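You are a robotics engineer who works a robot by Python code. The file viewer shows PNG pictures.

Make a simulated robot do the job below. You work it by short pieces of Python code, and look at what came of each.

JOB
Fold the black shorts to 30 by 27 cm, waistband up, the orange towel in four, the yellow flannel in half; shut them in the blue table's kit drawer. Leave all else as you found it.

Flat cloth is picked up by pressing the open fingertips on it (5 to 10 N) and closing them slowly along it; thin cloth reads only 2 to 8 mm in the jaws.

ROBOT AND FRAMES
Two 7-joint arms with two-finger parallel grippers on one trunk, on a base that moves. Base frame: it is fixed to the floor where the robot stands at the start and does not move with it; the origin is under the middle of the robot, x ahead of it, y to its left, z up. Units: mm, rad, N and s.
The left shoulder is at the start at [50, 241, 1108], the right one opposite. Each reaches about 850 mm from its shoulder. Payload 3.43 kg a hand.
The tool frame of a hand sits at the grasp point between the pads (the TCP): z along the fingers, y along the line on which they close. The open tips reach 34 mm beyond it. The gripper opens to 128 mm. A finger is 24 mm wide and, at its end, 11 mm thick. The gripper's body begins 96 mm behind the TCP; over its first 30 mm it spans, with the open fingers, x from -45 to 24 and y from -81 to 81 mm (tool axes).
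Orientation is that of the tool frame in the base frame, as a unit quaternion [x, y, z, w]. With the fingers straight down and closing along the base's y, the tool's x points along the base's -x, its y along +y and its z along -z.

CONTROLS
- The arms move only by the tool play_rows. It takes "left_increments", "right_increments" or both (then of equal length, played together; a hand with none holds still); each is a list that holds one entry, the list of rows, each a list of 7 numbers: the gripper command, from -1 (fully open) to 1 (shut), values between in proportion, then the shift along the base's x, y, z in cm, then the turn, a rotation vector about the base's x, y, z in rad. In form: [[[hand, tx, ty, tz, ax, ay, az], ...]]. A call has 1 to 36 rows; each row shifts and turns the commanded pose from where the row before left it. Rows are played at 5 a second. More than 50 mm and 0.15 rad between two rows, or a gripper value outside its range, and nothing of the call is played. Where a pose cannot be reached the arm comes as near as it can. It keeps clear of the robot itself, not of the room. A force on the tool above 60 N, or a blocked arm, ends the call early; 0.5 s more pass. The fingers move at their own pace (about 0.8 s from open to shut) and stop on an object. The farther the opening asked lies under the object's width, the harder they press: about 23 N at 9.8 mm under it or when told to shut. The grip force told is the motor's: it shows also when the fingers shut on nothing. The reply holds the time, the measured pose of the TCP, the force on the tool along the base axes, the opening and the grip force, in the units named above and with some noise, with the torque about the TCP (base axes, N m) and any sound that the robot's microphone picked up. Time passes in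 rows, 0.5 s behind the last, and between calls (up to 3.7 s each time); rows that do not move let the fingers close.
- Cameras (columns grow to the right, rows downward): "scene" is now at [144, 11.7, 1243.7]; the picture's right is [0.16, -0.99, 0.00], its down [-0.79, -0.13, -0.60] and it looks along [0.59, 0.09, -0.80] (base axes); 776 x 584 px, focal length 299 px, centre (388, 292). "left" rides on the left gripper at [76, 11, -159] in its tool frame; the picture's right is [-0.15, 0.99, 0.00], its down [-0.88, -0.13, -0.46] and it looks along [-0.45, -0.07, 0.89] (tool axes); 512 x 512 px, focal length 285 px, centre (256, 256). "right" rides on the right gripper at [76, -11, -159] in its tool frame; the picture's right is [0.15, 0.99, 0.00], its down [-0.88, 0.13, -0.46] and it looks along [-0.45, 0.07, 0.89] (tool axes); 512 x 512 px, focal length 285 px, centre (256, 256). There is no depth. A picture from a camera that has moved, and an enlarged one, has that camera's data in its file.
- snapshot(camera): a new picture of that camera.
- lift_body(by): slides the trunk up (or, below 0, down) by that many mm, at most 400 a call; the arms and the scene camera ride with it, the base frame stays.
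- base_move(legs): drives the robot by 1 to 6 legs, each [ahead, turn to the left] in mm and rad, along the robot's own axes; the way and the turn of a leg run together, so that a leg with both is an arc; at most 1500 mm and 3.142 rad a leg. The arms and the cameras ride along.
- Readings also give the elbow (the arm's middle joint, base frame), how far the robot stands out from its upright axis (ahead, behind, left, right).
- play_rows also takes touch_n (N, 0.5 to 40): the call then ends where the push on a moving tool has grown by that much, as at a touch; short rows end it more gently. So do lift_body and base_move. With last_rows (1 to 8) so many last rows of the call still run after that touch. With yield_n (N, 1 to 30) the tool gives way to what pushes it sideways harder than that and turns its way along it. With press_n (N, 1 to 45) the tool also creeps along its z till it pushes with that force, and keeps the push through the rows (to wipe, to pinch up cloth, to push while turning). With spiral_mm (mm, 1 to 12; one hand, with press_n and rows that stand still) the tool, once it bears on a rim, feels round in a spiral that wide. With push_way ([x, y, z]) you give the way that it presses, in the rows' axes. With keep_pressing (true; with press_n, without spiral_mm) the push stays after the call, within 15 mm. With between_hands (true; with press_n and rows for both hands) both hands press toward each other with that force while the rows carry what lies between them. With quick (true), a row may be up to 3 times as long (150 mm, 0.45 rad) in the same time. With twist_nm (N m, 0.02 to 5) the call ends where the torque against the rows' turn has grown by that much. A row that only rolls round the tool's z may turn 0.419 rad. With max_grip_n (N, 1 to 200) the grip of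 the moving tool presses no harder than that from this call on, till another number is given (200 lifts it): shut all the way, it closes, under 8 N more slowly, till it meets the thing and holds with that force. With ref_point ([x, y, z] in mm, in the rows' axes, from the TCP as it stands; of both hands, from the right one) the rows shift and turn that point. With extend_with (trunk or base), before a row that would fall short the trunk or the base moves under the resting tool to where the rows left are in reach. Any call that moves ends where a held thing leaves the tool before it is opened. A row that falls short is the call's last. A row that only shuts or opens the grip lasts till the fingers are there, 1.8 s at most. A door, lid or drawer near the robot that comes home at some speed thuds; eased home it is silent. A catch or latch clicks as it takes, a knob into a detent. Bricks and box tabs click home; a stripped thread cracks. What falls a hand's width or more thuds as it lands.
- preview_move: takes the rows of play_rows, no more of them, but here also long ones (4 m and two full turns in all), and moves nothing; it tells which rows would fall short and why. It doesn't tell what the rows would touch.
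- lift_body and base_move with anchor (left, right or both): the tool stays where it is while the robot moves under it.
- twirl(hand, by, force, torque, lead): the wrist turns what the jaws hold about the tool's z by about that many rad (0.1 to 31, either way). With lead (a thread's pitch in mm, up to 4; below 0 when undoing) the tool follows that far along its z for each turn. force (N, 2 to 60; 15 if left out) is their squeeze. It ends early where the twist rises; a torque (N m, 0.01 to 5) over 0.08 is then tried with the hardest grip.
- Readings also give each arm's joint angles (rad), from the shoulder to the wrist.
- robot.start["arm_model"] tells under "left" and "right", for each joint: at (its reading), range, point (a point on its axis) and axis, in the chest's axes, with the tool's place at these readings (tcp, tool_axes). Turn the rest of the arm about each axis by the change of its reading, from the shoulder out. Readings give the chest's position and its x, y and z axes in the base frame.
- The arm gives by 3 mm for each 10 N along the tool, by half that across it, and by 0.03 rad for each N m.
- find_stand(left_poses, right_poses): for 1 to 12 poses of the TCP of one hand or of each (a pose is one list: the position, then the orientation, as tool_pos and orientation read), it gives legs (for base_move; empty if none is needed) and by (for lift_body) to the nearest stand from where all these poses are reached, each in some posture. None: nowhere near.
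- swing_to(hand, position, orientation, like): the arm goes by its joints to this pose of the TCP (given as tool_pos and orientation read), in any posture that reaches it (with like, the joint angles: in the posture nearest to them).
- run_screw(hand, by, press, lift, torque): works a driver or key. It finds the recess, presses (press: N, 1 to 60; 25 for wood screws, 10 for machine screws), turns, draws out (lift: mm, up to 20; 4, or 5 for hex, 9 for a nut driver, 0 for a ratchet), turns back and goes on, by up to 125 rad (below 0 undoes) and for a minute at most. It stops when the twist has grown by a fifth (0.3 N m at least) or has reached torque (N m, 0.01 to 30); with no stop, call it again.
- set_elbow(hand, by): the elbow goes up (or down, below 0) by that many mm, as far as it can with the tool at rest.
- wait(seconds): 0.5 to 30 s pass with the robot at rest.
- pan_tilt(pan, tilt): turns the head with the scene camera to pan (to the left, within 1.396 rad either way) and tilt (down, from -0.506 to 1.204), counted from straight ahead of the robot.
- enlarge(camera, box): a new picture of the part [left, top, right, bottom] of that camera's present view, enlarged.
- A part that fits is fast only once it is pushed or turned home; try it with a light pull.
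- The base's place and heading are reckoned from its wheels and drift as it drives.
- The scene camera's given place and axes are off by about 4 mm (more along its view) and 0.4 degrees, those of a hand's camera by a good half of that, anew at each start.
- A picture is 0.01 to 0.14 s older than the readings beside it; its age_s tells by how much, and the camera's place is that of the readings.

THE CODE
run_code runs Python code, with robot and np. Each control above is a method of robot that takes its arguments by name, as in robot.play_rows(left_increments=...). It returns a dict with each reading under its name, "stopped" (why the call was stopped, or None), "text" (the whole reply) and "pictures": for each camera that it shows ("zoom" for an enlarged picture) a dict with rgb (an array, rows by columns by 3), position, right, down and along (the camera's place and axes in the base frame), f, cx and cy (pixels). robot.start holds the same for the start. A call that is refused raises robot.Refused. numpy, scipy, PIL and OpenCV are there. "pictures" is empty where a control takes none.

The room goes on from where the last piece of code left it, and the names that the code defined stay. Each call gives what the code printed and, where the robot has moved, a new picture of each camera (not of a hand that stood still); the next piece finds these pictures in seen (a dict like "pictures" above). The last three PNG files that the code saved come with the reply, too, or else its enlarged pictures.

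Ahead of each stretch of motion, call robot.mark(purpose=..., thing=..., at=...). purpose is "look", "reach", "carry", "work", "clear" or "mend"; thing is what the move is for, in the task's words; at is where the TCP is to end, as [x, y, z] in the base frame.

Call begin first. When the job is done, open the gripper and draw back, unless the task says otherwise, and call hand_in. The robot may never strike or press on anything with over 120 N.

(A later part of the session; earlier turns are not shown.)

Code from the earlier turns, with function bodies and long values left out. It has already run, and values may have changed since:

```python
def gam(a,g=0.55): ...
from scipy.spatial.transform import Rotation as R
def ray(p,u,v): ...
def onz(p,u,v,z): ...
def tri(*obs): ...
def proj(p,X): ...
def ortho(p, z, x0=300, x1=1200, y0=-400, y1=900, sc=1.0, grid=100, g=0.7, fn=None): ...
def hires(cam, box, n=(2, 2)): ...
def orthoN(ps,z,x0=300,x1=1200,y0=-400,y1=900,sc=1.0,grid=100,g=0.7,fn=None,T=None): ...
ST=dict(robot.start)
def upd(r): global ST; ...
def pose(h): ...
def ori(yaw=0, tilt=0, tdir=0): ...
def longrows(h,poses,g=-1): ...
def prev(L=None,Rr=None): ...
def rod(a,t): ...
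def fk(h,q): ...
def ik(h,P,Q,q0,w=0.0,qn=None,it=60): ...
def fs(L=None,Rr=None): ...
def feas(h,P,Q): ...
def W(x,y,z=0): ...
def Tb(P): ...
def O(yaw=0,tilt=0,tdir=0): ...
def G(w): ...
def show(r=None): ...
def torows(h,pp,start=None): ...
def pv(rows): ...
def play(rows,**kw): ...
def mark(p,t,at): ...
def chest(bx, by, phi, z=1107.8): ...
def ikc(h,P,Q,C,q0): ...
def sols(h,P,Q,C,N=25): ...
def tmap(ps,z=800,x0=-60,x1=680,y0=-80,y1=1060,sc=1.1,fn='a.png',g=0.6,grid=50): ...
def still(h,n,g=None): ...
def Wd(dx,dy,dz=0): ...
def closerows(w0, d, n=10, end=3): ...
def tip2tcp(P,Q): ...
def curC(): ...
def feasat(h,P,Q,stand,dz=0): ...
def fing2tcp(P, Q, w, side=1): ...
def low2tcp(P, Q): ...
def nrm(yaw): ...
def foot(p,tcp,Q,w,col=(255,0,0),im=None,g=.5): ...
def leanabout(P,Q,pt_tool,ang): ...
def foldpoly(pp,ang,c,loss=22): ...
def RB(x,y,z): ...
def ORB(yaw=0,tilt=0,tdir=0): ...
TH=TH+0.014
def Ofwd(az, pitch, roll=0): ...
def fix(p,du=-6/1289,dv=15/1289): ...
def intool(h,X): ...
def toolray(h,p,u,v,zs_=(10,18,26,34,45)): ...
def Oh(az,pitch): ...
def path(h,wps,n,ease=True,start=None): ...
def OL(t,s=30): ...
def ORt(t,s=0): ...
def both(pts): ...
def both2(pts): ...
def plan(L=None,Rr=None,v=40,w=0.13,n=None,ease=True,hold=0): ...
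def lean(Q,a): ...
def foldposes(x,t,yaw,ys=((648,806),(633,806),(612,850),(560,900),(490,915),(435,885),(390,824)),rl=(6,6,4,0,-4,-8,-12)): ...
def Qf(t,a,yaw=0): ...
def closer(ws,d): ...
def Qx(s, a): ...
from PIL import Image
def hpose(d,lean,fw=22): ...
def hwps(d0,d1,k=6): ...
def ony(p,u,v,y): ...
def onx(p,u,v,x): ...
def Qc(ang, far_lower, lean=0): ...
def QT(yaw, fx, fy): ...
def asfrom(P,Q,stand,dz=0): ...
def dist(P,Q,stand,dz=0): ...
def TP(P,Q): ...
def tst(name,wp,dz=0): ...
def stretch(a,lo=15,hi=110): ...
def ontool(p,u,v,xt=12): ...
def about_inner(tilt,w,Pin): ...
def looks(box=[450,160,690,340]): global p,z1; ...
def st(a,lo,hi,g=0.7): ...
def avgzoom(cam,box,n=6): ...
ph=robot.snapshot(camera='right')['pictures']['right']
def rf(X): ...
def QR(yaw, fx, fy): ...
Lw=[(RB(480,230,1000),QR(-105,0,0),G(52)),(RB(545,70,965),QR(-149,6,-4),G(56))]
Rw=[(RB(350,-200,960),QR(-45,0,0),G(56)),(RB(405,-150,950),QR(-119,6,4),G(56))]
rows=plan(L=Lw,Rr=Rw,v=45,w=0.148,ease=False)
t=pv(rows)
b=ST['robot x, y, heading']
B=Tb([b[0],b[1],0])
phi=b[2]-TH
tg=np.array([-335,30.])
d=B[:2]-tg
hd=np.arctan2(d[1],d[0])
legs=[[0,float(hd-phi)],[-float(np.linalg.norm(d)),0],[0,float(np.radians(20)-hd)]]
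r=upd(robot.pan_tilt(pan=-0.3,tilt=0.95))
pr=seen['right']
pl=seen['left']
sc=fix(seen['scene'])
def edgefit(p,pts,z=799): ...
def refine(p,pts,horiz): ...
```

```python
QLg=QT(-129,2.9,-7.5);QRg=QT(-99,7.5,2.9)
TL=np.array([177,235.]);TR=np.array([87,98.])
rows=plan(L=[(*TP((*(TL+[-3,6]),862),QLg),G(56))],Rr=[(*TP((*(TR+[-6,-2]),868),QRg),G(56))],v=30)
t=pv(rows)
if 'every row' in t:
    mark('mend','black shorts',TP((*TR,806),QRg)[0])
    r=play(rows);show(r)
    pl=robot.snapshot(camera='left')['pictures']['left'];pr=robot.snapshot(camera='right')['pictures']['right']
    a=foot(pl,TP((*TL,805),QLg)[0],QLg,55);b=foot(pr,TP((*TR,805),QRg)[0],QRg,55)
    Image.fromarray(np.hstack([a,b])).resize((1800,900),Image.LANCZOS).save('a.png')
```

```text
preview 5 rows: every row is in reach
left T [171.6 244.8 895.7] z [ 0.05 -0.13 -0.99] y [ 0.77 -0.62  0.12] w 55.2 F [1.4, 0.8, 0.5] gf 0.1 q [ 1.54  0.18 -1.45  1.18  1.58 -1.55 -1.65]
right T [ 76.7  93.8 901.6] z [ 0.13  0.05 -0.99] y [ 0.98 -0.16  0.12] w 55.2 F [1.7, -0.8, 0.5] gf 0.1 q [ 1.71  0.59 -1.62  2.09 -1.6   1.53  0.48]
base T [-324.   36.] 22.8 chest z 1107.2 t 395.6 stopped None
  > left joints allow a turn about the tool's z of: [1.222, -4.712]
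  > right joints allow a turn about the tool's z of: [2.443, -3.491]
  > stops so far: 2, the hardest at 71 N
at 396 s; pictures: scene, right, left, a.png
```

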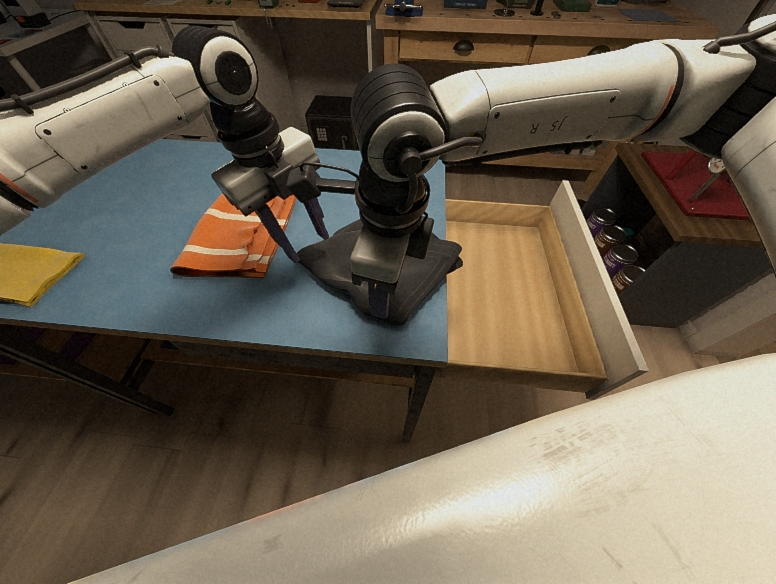

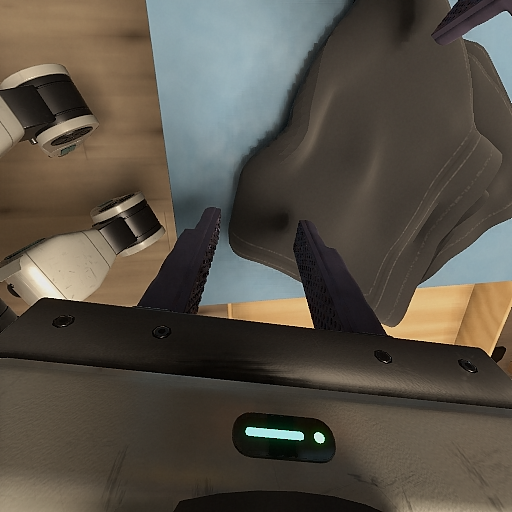

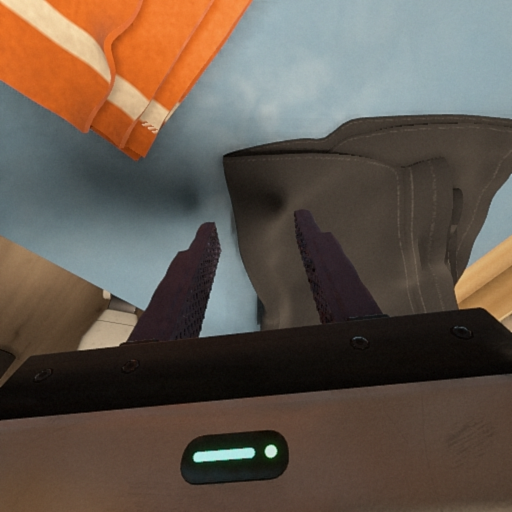

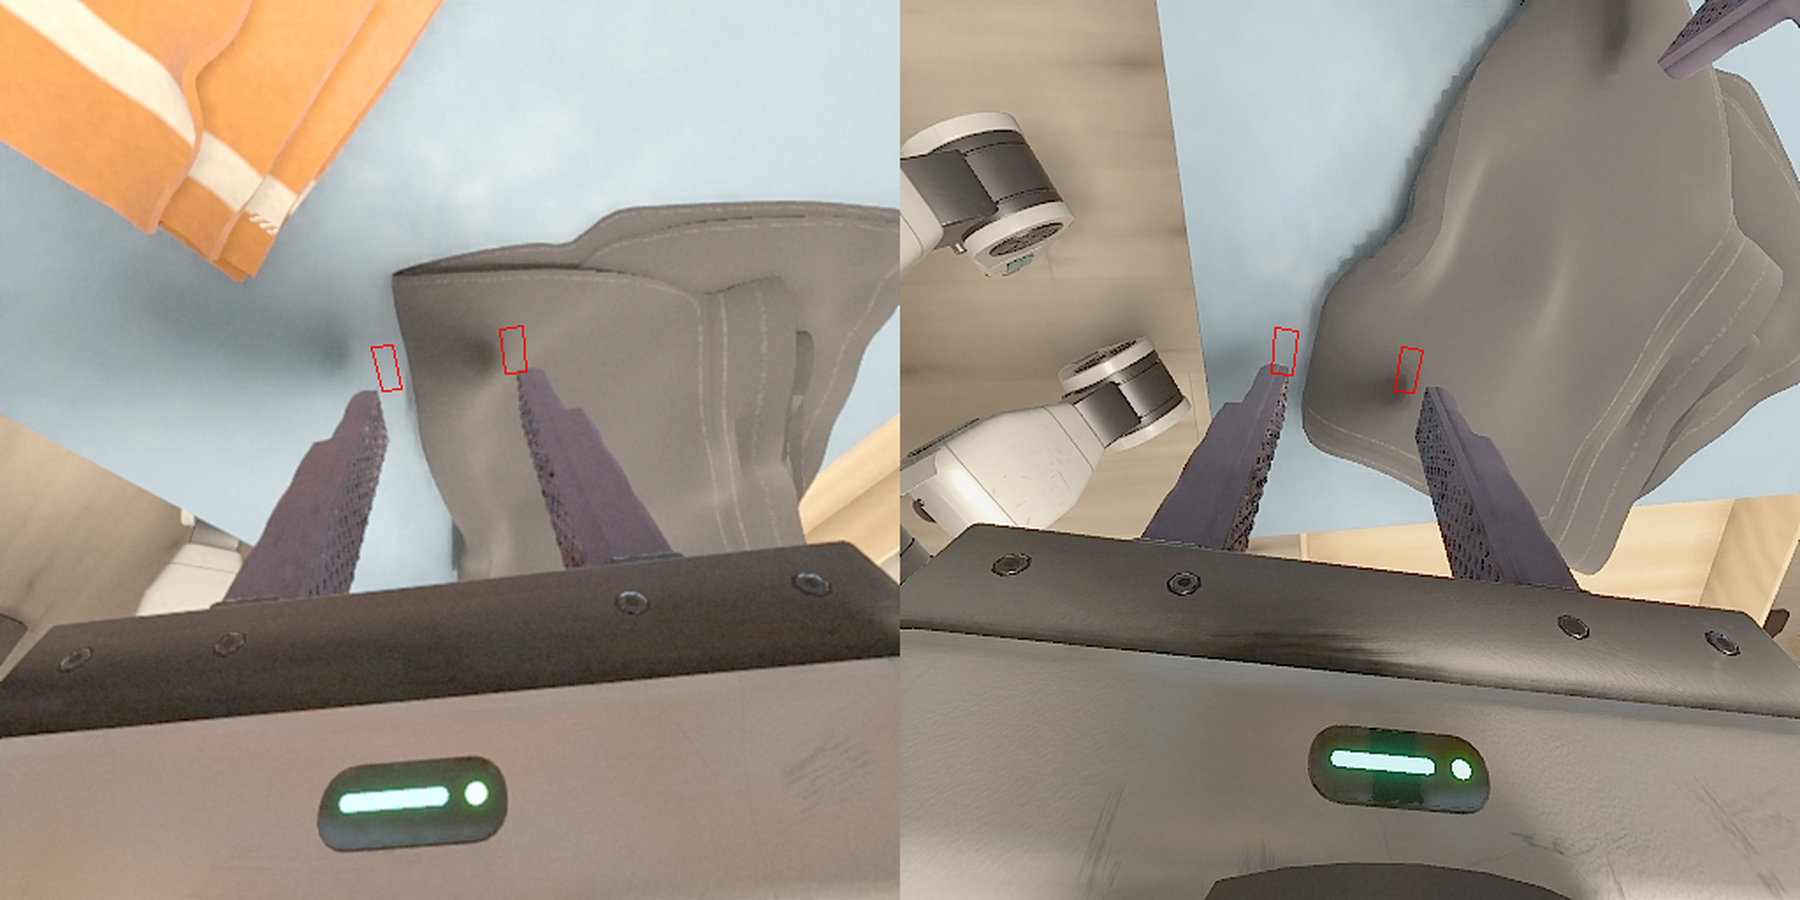

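```python
TR=np.array([88.5,98.])
r=play(plan(L=[(*TP((*TL,815),QLg),G(56))],Rr=[(*TP((*TR,821),QRg),G(56))],v=16))
r=play({'left':still('left',6),'right':still('right',6)},press_n=8);show(r)
def tips(h):
    p,q=pose(h);return [Tb(p+q.apply([0,s*ST[h+'_width']/2,34])).round(1).tolist() for s in(1,-1)]
print(tips('left'),tips('right'))
```

```text
left T [175.6 238.7 839.5] z [ 0.05 -0.13 -0.99] y [ 0.78 -0.62  0.12] w 55.2 F [0.0, 0.3, 3.1] gf 0.0 q [ 1.47  0.15 -1.51  1.13  1.54 -1.46 -1.67]
right T [ 84.7  97.8 847.3] z [ 0.14  0.05 -0.99] y [ 0.98 -0.16  0.13] w 55.0 F [-0.5, -1.5, 4.0] gf 0.0 q [ 1.61  0.58 -1.7   2.06 -1.74  1.45  0.48]
base T [-324.   36.] 22.8 chest z 1105.8 t 398.5 stopped None
  > left joints allow a turn about the tool's z of: [1.222, -4.712]
  > right joints allow a turn about the tool's z of: [2.618, -3.491]
  > stops so far: 2, the hardest at 71 N
[[198.6, 217.2, 809.1], [155.8, 251.4, 802.6]] [[116.2, 95.0, 817.2], [62.4, 104.0, 810.2]]
at 398 s; pictures: scene, right, left
```

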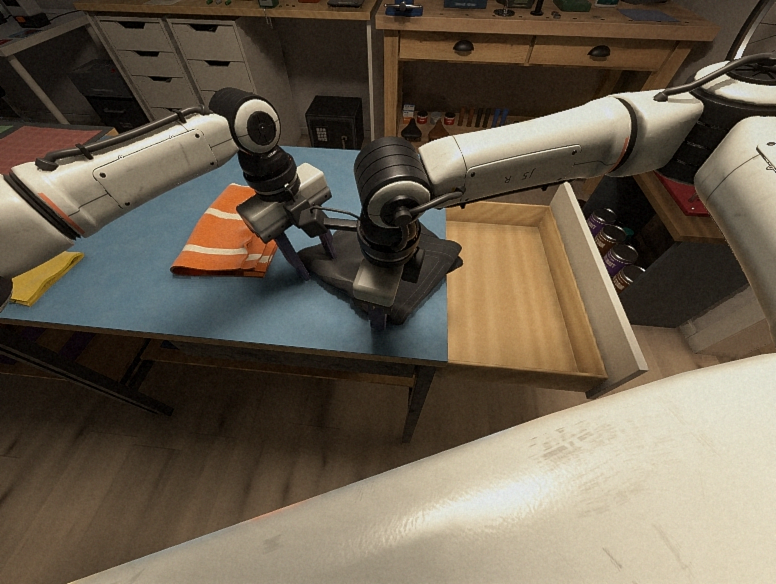

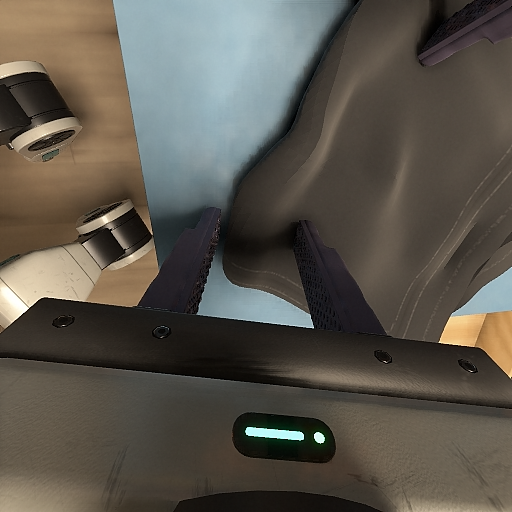

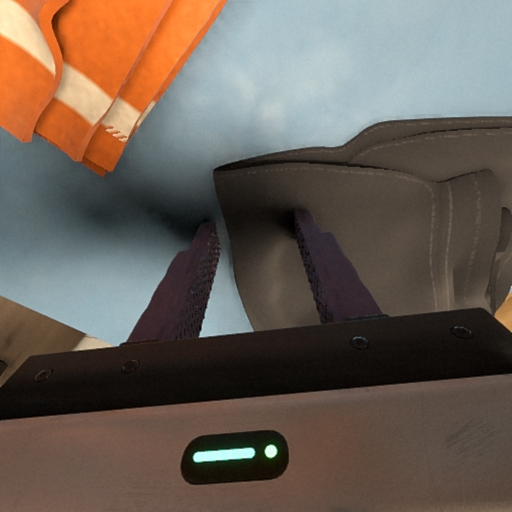

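```python
rs=closer([55,50,44,38,32,26,20,14,8,3],(0.777*17,-0.629*17))
ax=Wd(-0.629,-0.777)
for i in range(4): rs[i][4:7]=list(map(float,ax*np.radians(3)/4))
r=play({'left':rs},press_n=9);print(tips('left'),ST['left_width'],ST['left_gripper_force'])
QRg2=QT(-128,15.3,8.3);TR2=np.array([99,134.])
p0,q0=pose('right')
rows=plan(Rr=[(p0+[0,0,26],q0,G(54)),(*TP((*(TR2+[-9,-6]),848),QRg2),G(50))],v=20)
t=pv(rows)
if 'every row' in t:
    r=play(rows);show(r)
    pr=robot.snapshot(camera='right')['pictures']['right'];pl=robot.snapshot(camera='left')['pictures']['left']
    b=foot(pr,TP((*TR2,808),QRg2)[0],QRg2,49)
    Image.fromarray(np.hstack([gam(pl['rgb'],.5),b])).resize((1800,900),Image.LANCZOS).save('a.png')
```

```text
[[195.0, 220.2, 808.5], [187.3, 226.4, 806.7]] 10.1 21.2
preview 10 rows: every row is in reach
left T [188.4 228.6 840.9] z [ 0.09 -0.17 -0.98] y [ 0.77 -0.61  0.17] w 10.1 F [-3.5, 1.8, 8.7] gf 21.6 q [ 1.46  0.13 -1.49  1.11  1.53 -1.41 -1.68]
right T [ 81.2 123.1 878.1] z [ 0.26  0.14 -0.96] y [ 0.77 -0.62  0.12] w 49.2 F [0.0, -1.4, -1.6] gf 0.1 q [ 1.62  0.53 -1.64  2.13 -1.85  1.49  1.1 ]
base T [-324.   36.] 22.8 chest z 1105.8 t 404.2 stopped None
  > right joints allow a turn about the tool's z of: [1.92, -4.189]
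  > stops so far: 2, the hardest at 71 N
at 404 s; pictures: scene, right, left, a.png
```

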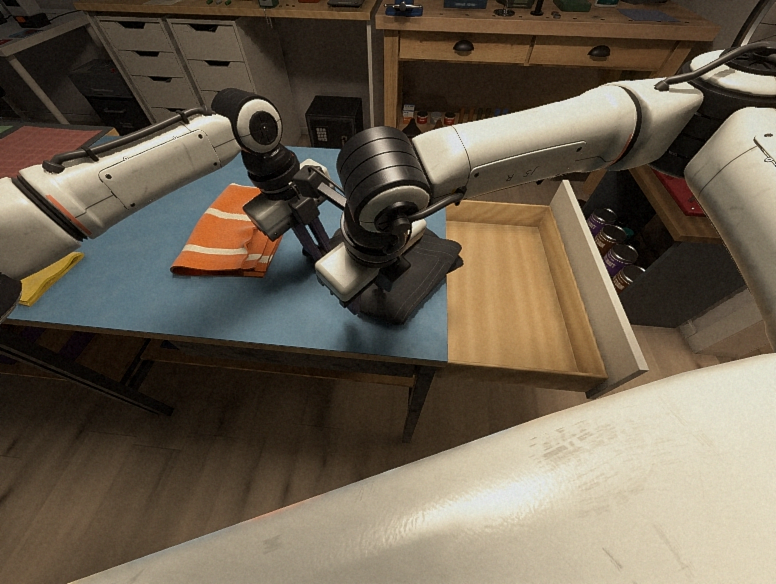

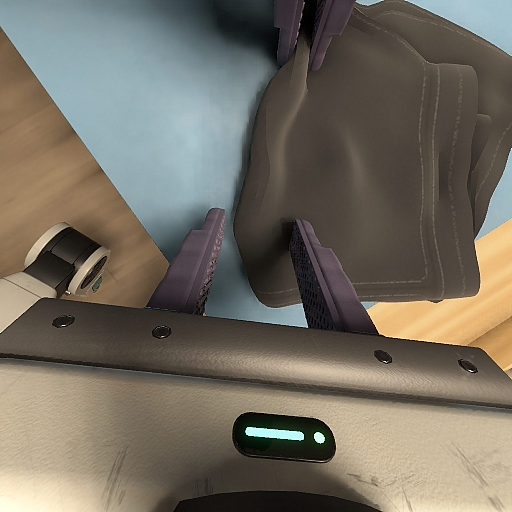

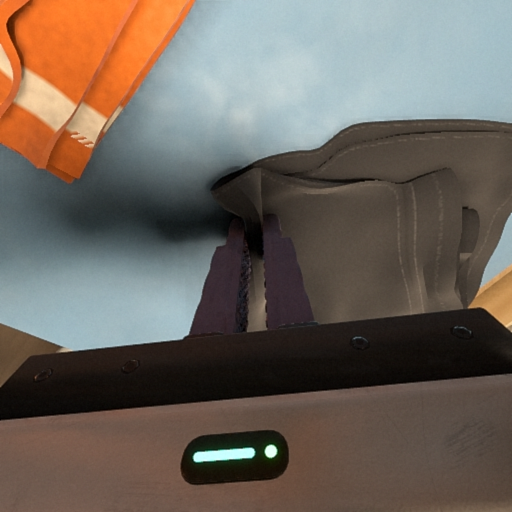

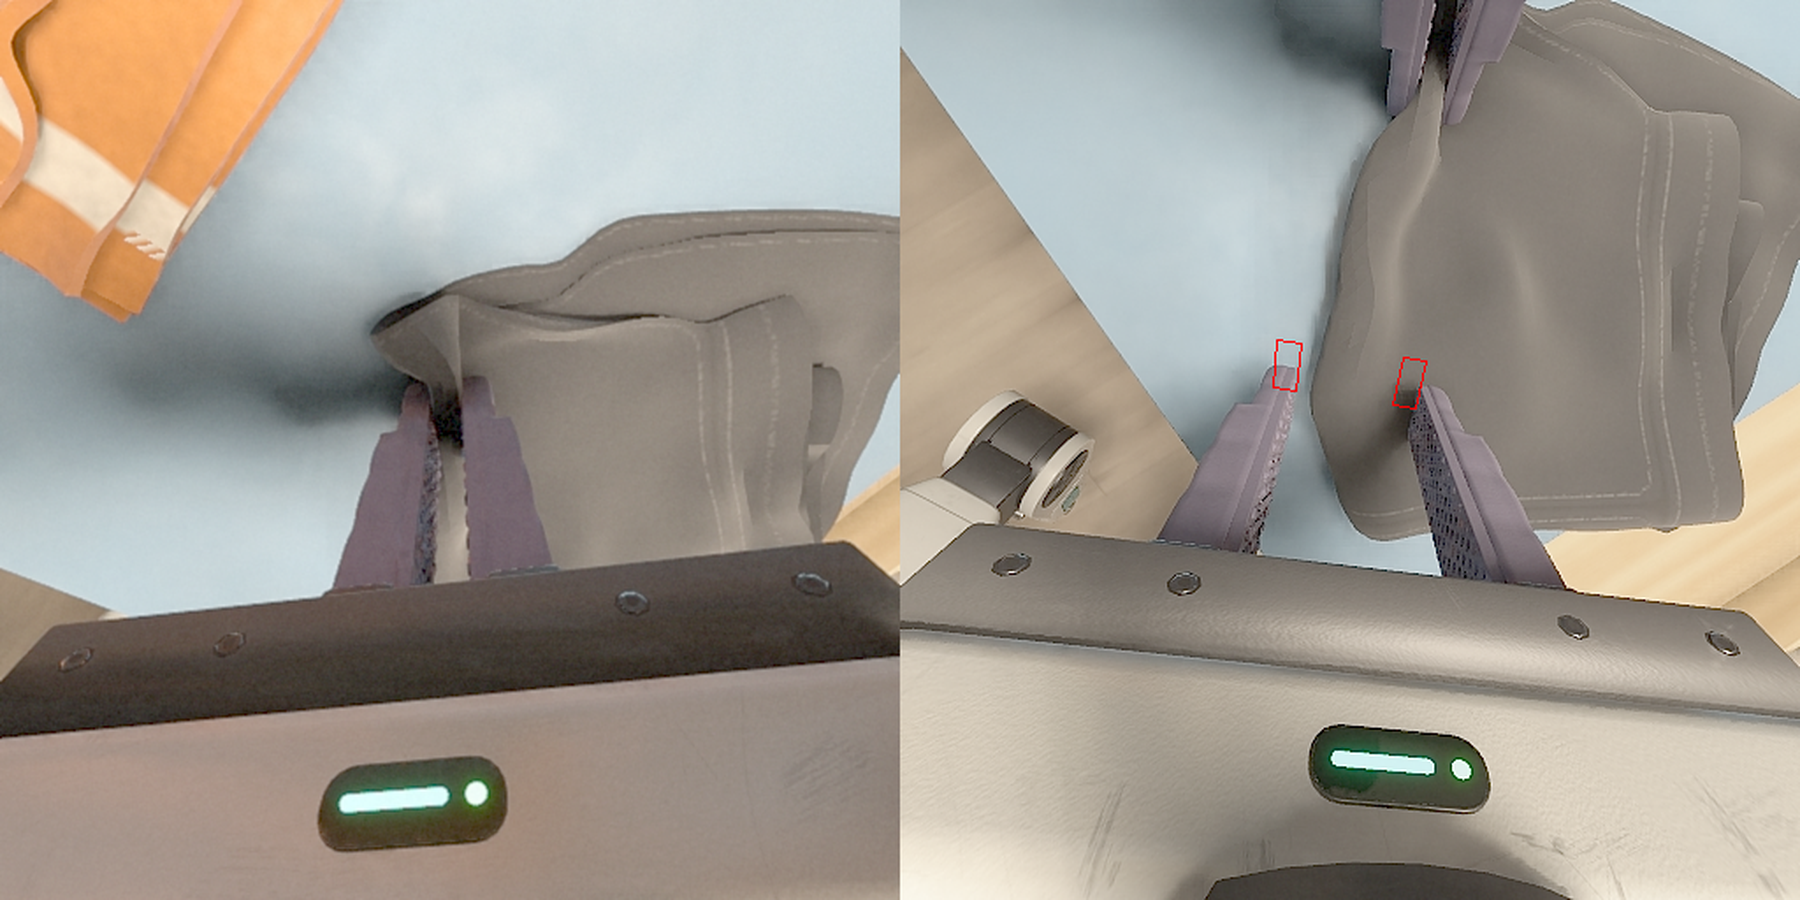

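```python
TR2=np.array([100,133.])
r=play(plan(Rr=[(*TP((*TR2,820),QRg2),G(50))],v=14))
r=play({'right':still('right',6)},press_n=8);print(tips('right'))
rs=closer([49,44,38,32,26,20,14,8,3],(0.79*15,-0.61*15))
ax=Wd(-0.61,-0.79)
for i in range(4): rs[i][4:7]=list(map(float,ax*np.radians(5)/4))
r=play({'right':rs},press_n=9);show(r);print(tips('left'),tips('right'))
```

```text
[[119.5, 117.6, 817.7], [81.5, 148.3, 811.7]]
left T [188.2 228.4 841.1] z [ 0.09 -0.17 -0.98] y [ 0.77 -0.61  0.18] w 10.1 F [-2.4, 1.6, 7.9] gf 21.3 q [ 1.46  0.13 -1.49  1.11  1.53 -1.41 -1.68]
right T [104.6 121.9 845.7] z [ 0.33  0.09 -0.94] y [ 0.76 -0.61  0.21] w 11.0 F [-2.8, 0.5, 8.2] gf 22.8 q [ 1.58  0.5  -1.71  2.07 -1.97  1.49  1.08]
base T [-324.   36.] 22.8 chest z 1105.8 t 409.6 stopped None
  > right joints allow a turn about the tool's z of: [2.269, -4.189]
  > stops so far: 2, the hardest at 71 N
[[195.3, 219.7, 808.6], [187.5, 225.9, 806.8]] [[119.9, 121.7, 814.9], [111.6, 128.5, 812.6]]
at 410 s; pictures: scene, right
```

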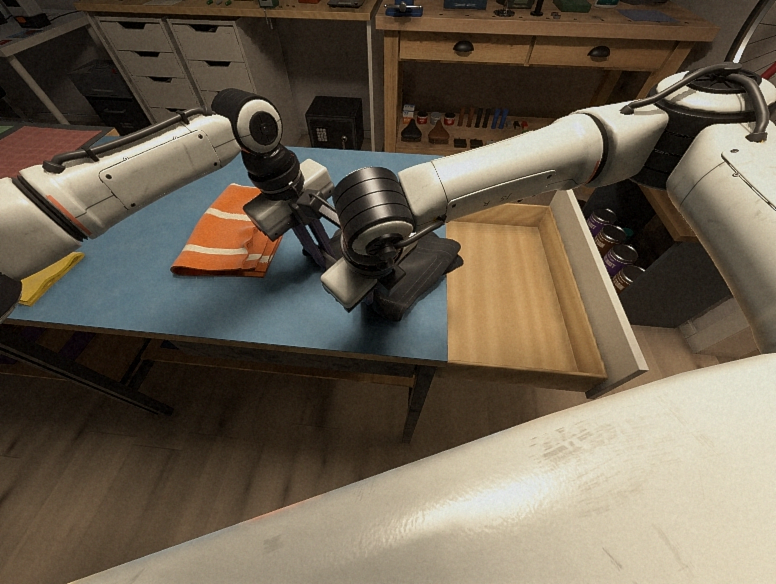

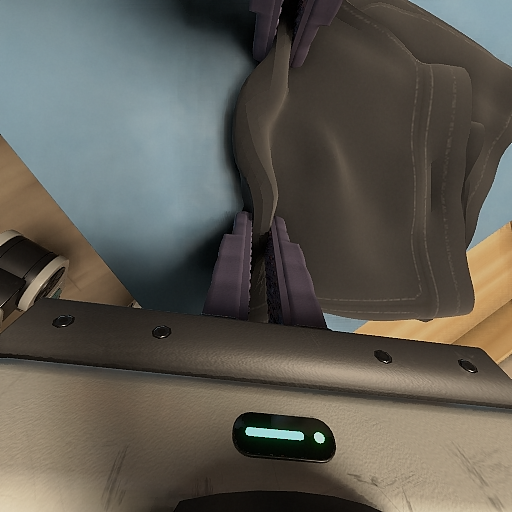

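```python
def two(c,a,d,t,ll=-4,lr=16,dz=0,tr=None):
    a_=np.radians(a);n=np.array([np.cos(a_),np.sin(a_)]);l=np.array([-n[1],n[0]]);c=np.array(c,float)
    fl=t*n+ll*l;fr=(t if tr is None else tr)*n+lr*l
    return TP((*(c[:2]+d/2*l),c[2]-dz/2),QT(a-90,*fl)),TP((*(c[:2]-d/2*l),c[2]+dz/2),QT(a-90,*fr))
def plan2(specs,g=1.0,**kw):
    Ps=[two(*s[:4],**(s[4] if len(s)>4 else {})) for s in specs]
    cur=(pose('left')[0]+pose('right')[0])/2;pts=[cur]+[(a[0]+b[0])/2 for a,b in Ps]
    dd=np.cumsum([max(np.linalg.norm(pts[i+1]-pts[i]),5) for i in range(len(Ps))]);fr=dd/dd[-1]
    return plan(L=[(*a,g,f) for (a,b),f in zip(Ps,fr)],Rr=[(*b,g,f) for (a,b),f in zip(Ps,fr)],**kw)
rows=plan2([((158,176,880),-33,128,10,dict(dz=6)),((150,186,975),-15,132,11,dict(dz=10)),((115,197,1085),8,134,13,dict(dz=12))],v=26)
t=pv(rows)
if 'every row' in t:
    r=play(rows);show(r);looks([180,20,620,351])
```

```text
preview 15 rows: every row is in reach
left T [  98.7  263.3 1108.7] z [ 0.23 -0.04 -0.97] y [0.97 0.14 0.22] w 8.2 F [-1.1, 1.8, 1.8] gf 16.8 q [ 1.92  0.35 -1.28  1.49  1.74 -1.8  -0.63]
right T [ 119.9  118.8 1117.6] z [ 0.18  0.29 -0.94] y [0.97 0.1  0.21] w 9.1 F [1.7, 0.2, -3.8] gf 18.8 q [ 1.95  0.6  -1.26  1.78 -1.34  1.71 -0.04]
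base T [-324.   36.] 22.8 chest z 1105.8 t 413.3 stopped None
  > left joints allow a turn about the tool's z of: [2.269, -3.665]
  > right joints allow a turn about the tool's z of: [3.142, -2.967]
  > stops so far: 2, the hardest at 71 N
at 414 s; pictures: scene, right, left, a.png, b.png
```

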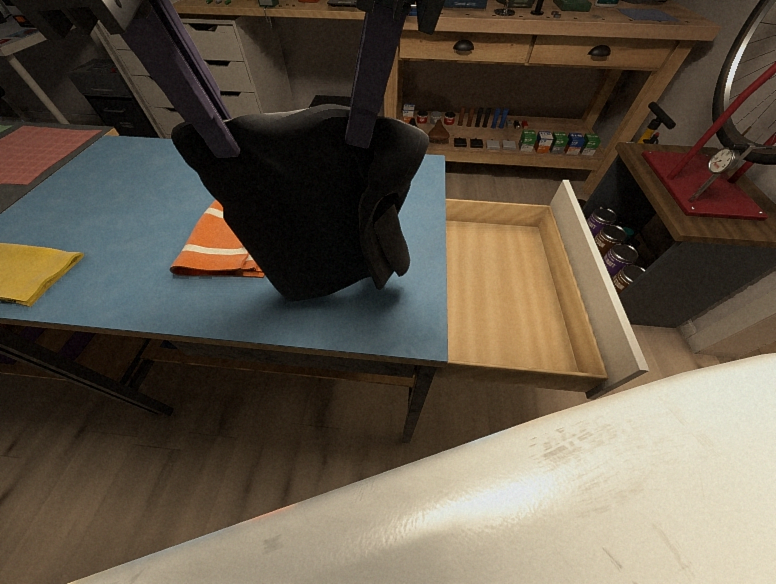

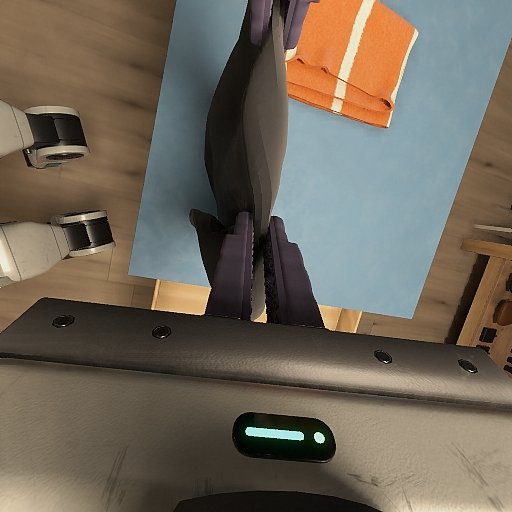

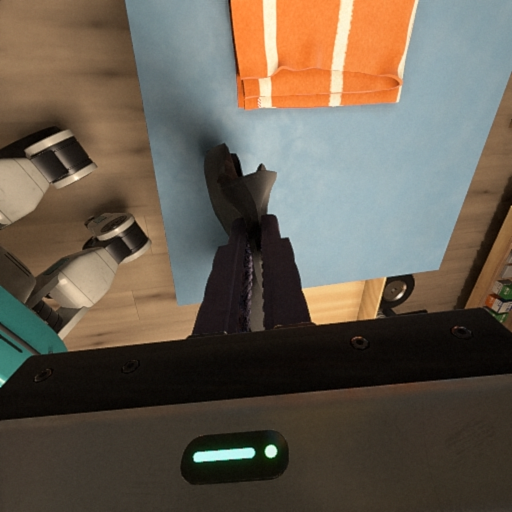

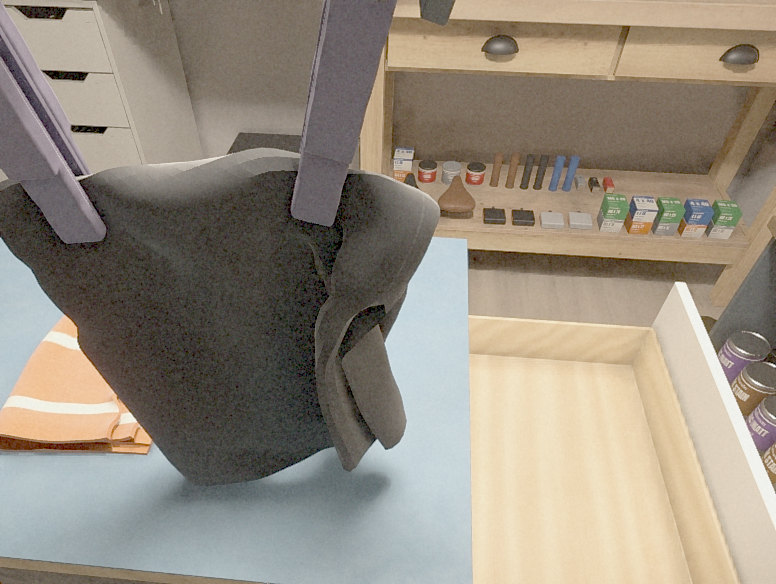

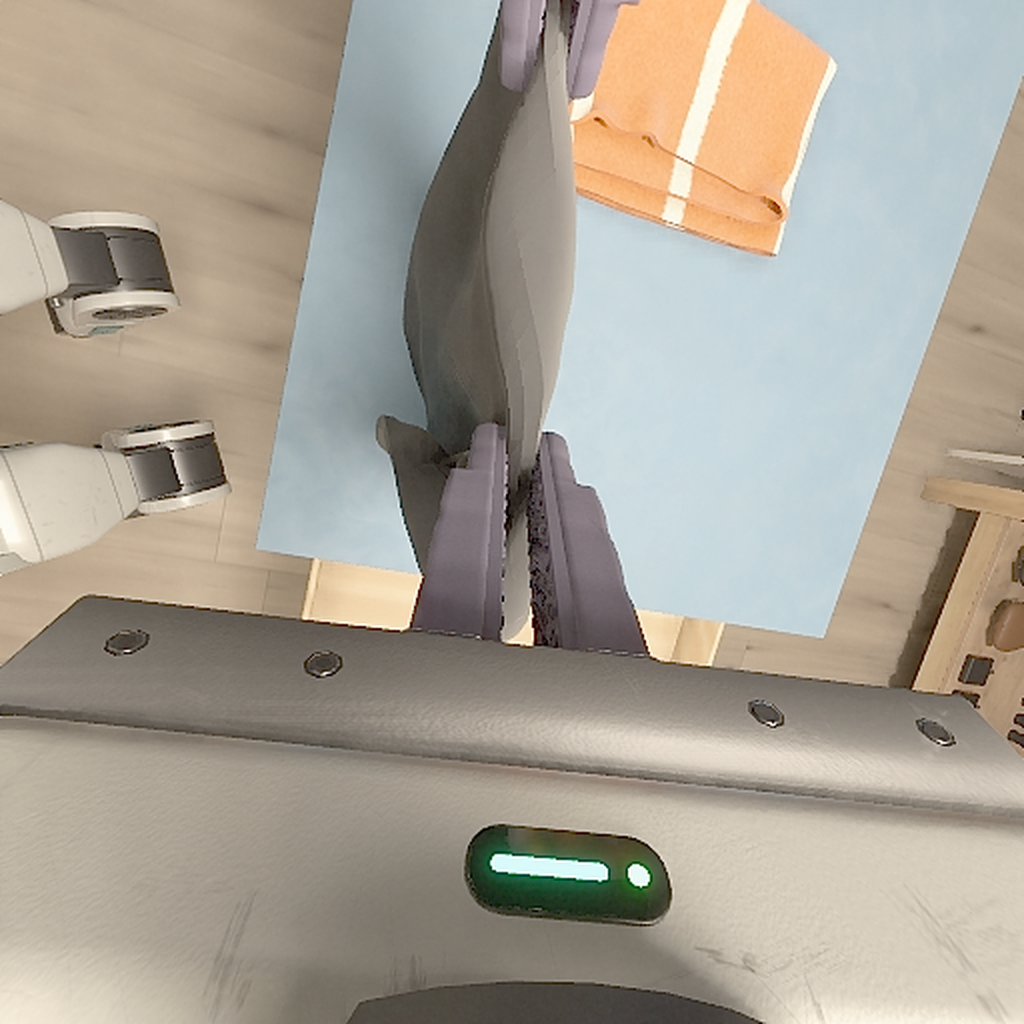

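```python
z1=avgzoom('scene',[250,95,530,306],5)
Image.fromarray(st(z1['rgb'],0,60)).resize((1320,993),Image.LANCZOS).save('a.png')
```

```text
at 416 s; pictures: a.png
```

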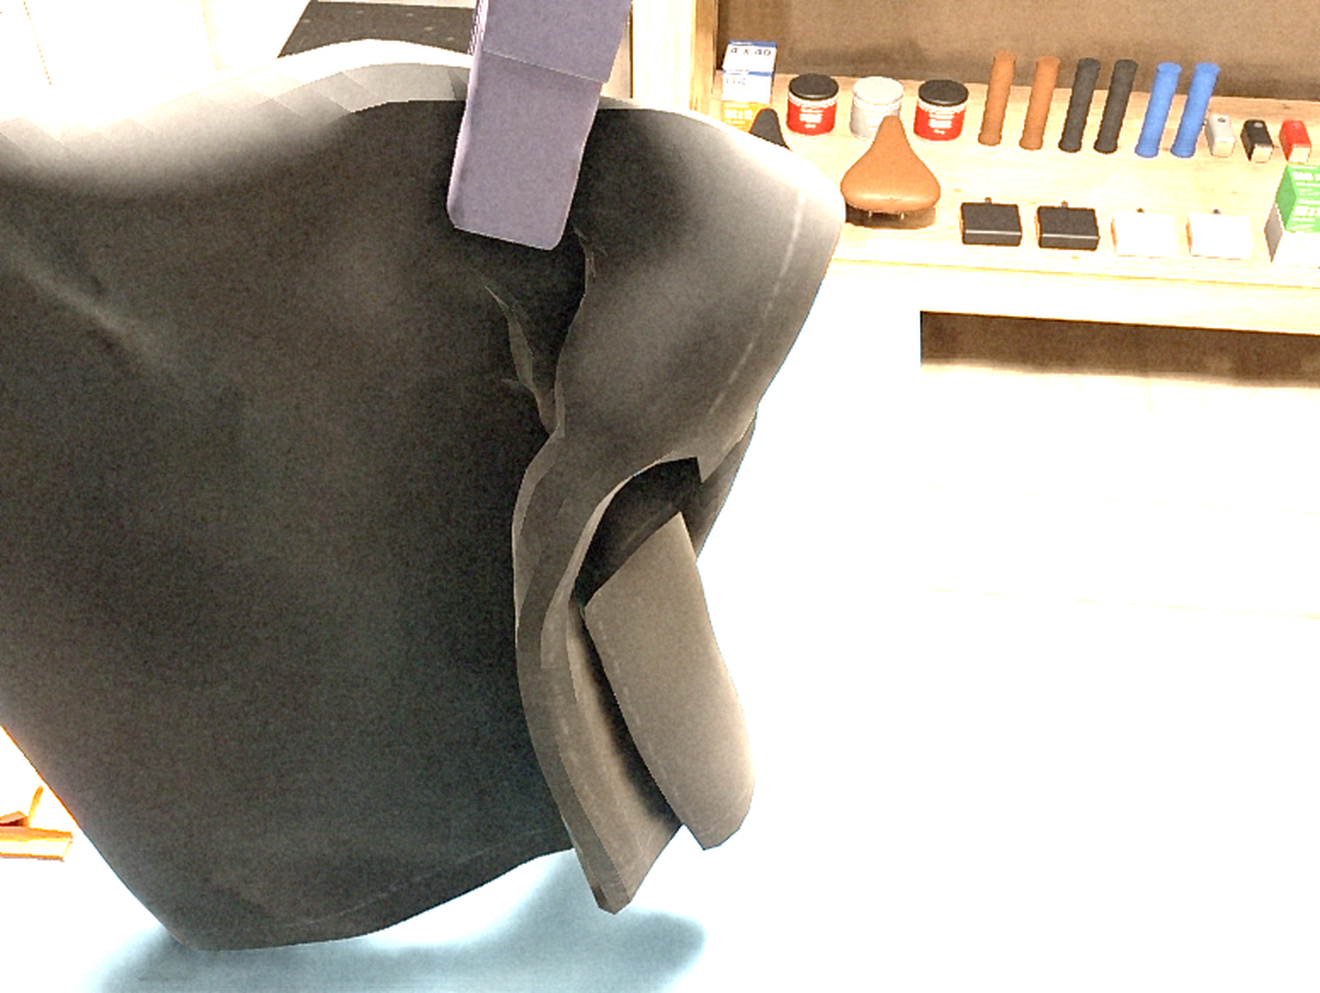

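```python
r=upd(robot.base_move(legs=[[50,float(np.radians(-8))]],anchor='both'));show(r);print(tips('left'),tips('right'))
```

```text
left T [  98.1  263.8 1108.6] z [ 0.23 -0.04 -0.97] y [0.97 0.14 0.22] w 8.2 F [-0.2, 0.1, 2.8] gf 17.2 q [ 1.94  0.58 -1.24  1.81  1.84 -1.85 -0.38]
right T [ 120.   119.  1117.8] z [ 0.18  0.29 -0.94] y [0.97 0.1  0.22] w 9.1 F [0.4, 0.0, -3.3] gf 18.4 q [ 1.98  0.47 -1.25  1.83 -1.29  1.67  0.  ]
base T [-278.   52.] 14.4 chest z 1104.8 t 418.7 stopped None
  > stops so far: 2, the hardest at 71 N
[[109.8, 262.9, 1076.4], [101.8, 261.8, 1074.6]] [[130.5, 129.4, 1086.8], [121.7, 128.4, 1084.9]]
at 419 s; pictures: scene
```

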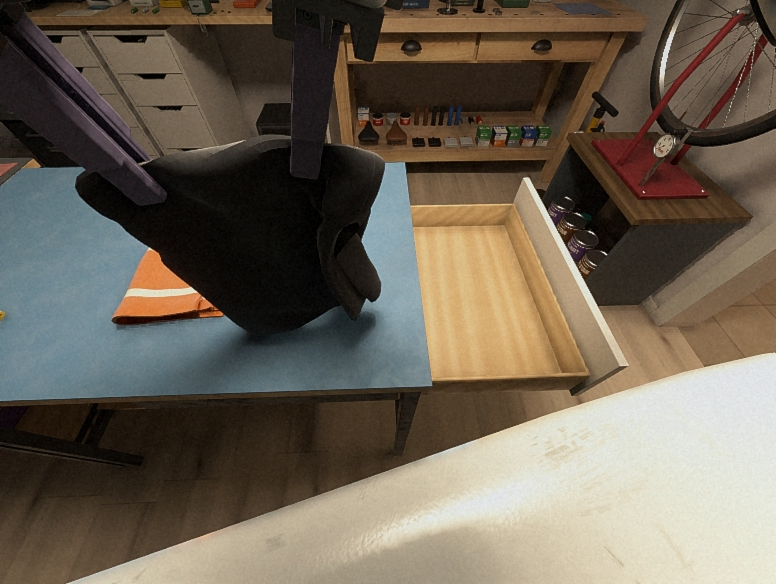

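```python
rows=plan2([((75,185,1066),5,134,12,dict(dz=10)),((105,186,1032),4,134,13,dict(dz=8)),((165,188,995),3,134,14,dict(dz=6)),((232,190,962),3,134,15,dict(dz=6)),((298,192,898),3,134,16,dict(dz=6)),((350,193,838),3,134,17,dict(dz=6)),((360,193,820),3,134,17,dict(dz=6))],v=24)
t=pv(rows)
if 'every row' in t:
    r=play(rows);show(r);looks([160,140,480,381])
```

```text
preview 24 rows: every row is in reach
left T [345.8 261.5 851.3] z [ 0.3  -0.05 -0.95] y [0.95 0.06 0.3 ] w 8.4 F [0.4, 2.1, 3.5] gf 18.0 q [ 1.49  0.15 -1.52  0.91  1.38 -1.26 -1.  ]
right T [354.1 116.8 856.2] z [ 0.27  0.28 -0.92] y [0.96 0.01 0.28] w 9.4 F [-0.7, -0.1, 2.2] gf 18.2 q [ 1.5   0.44 -1.55  1.3  -1.76  1.16 -0.48]
base T [-278.   52.] 14.4 chest z 1104.9 t 427.6 stopped None
  > left joints allow a turn about the tool's z of: [1.92, -4.014]
  > right joints allow a turn about the tool's z of: [3.491, -2.443]
  > stops so far: 2, the hardest at 71 N
at 428 s; pictures: scene, right, left, a.png, b.png
```

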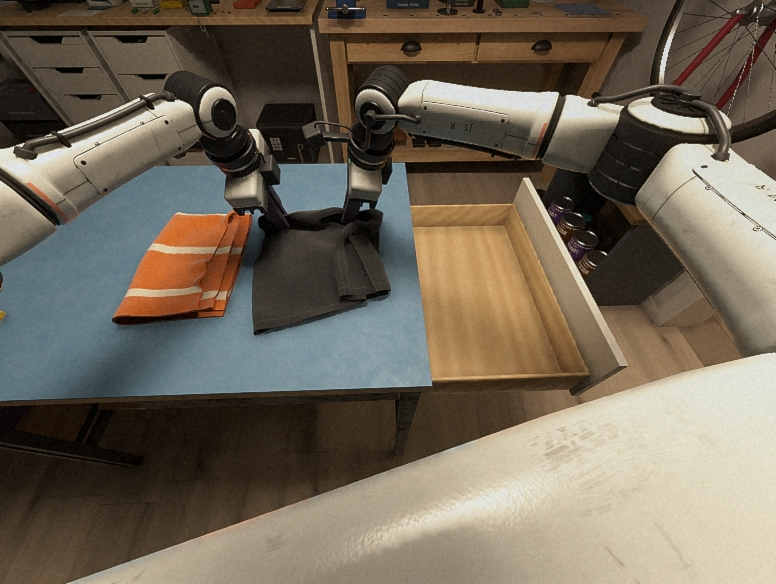

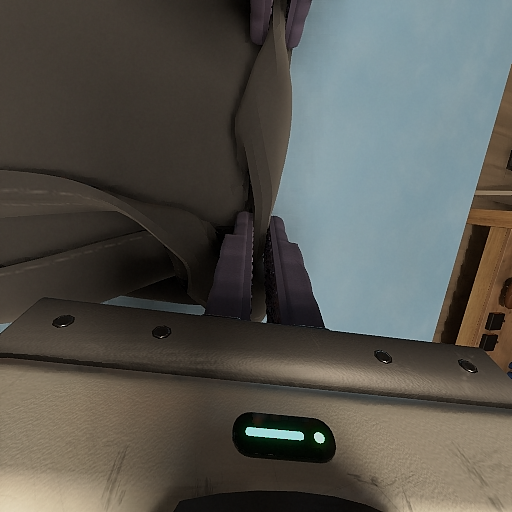

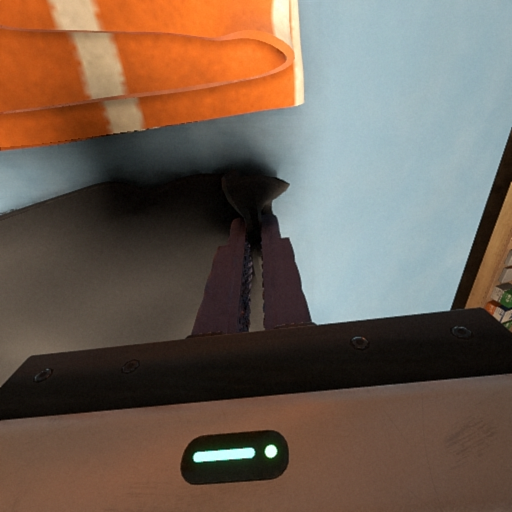

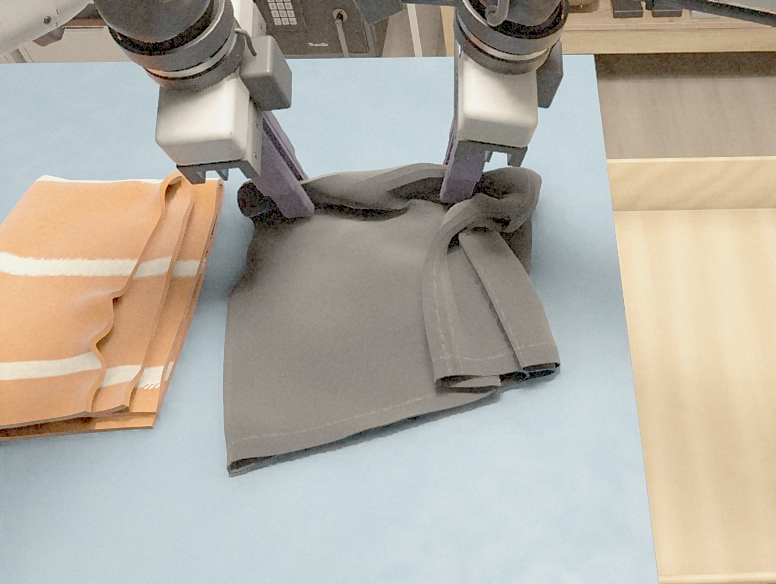

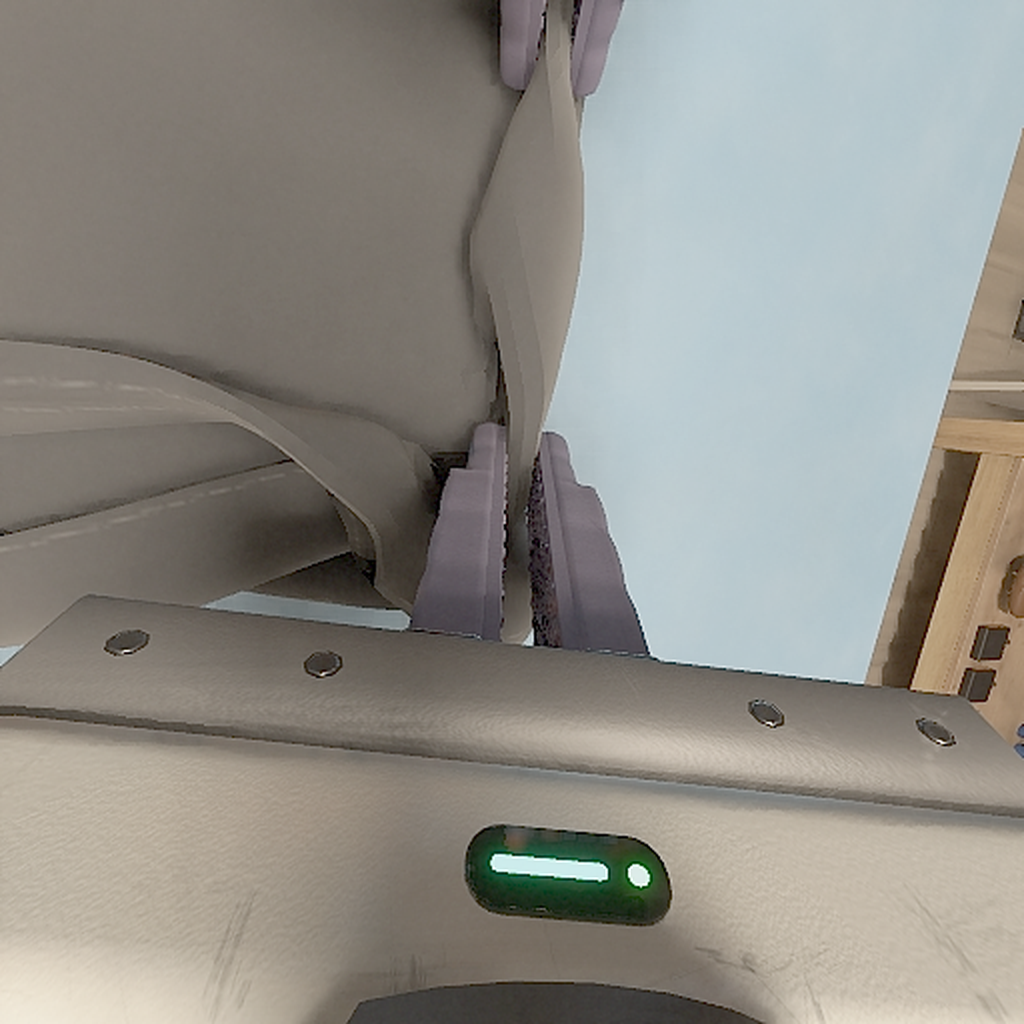

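```python
rows=plan2([((361,193,813),3,134,15,dict(dz=6))],v=10)
for h in rows: rows[h]+=[[G(24),0,0,0,0,0,0],[G(42),0,0,0,0,0,0]]
play(rows)
Lw=[(*TP((352,264,860),QT(-87,14,-4)),G(44)),(*TP((240,300,935),QT(-87,4,0)),G(50))]
Rw=[(*TP((362,114,865),QT(-87,14,14)),G(44)),(*TP((235,40,925),QT(-87,2,6)),G(50))]
rows=plan(L=Lw,Rr=Rw,v=36);t=pv(rows)
if 'every row' in t:
    r=play(rows);show(r)
    z1=avgzoom('scene',[215,180,425,338],4)
    Image.fromarray(st(z1['rgb'],0,100,0.6)).resize((1164,876),Image.LANCZOS).save('a.png')
    pr=robot.snapshot(camera='right')['pictures']['right'];pl=robot.snapshot(camera='left')['pictures']['left']
    Image.fromarray(np.hstack([gam(pl['rgb'],.5),gam(pr['rgb'],.5)])).resize((1800,900),Image.LANCZOS).save('b.png')
```

```text
preview 8 rows: every row is in reach
left T [236.  300.9 962.9] z [ 0.06 -0.   -1.  ] y [1.   0.05 0.06] w 48.7 F [0.1, -1.5, 1.6] gf 0.1 q [ 1.7   0.37 -1.47  1.25  1.6  -1.7  -0.89]
right T [233.2  36.5 955.1] z [ 0.03  0.1  -0.99] y [1.   0.05 0.04] w 50.4 F [0.0, -0.5, -2.6] gf 0.0 q [ 1.7   0.64 -1.48  1.66 -1.45  1.62 -0.33]
base T [-278.   52.] 14.4 chest z 1103.9 t 435.7 stopped None
  > left joints allow a turn about the tool's z of: [2.094, -3.84]
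  > right joints allow a turn about the tool's z of: [3.316, -2.618]
  > stops so far: 2, the hardest at 71 N
at 436 s; pictures: scene, right, left, a.png, b.png
```

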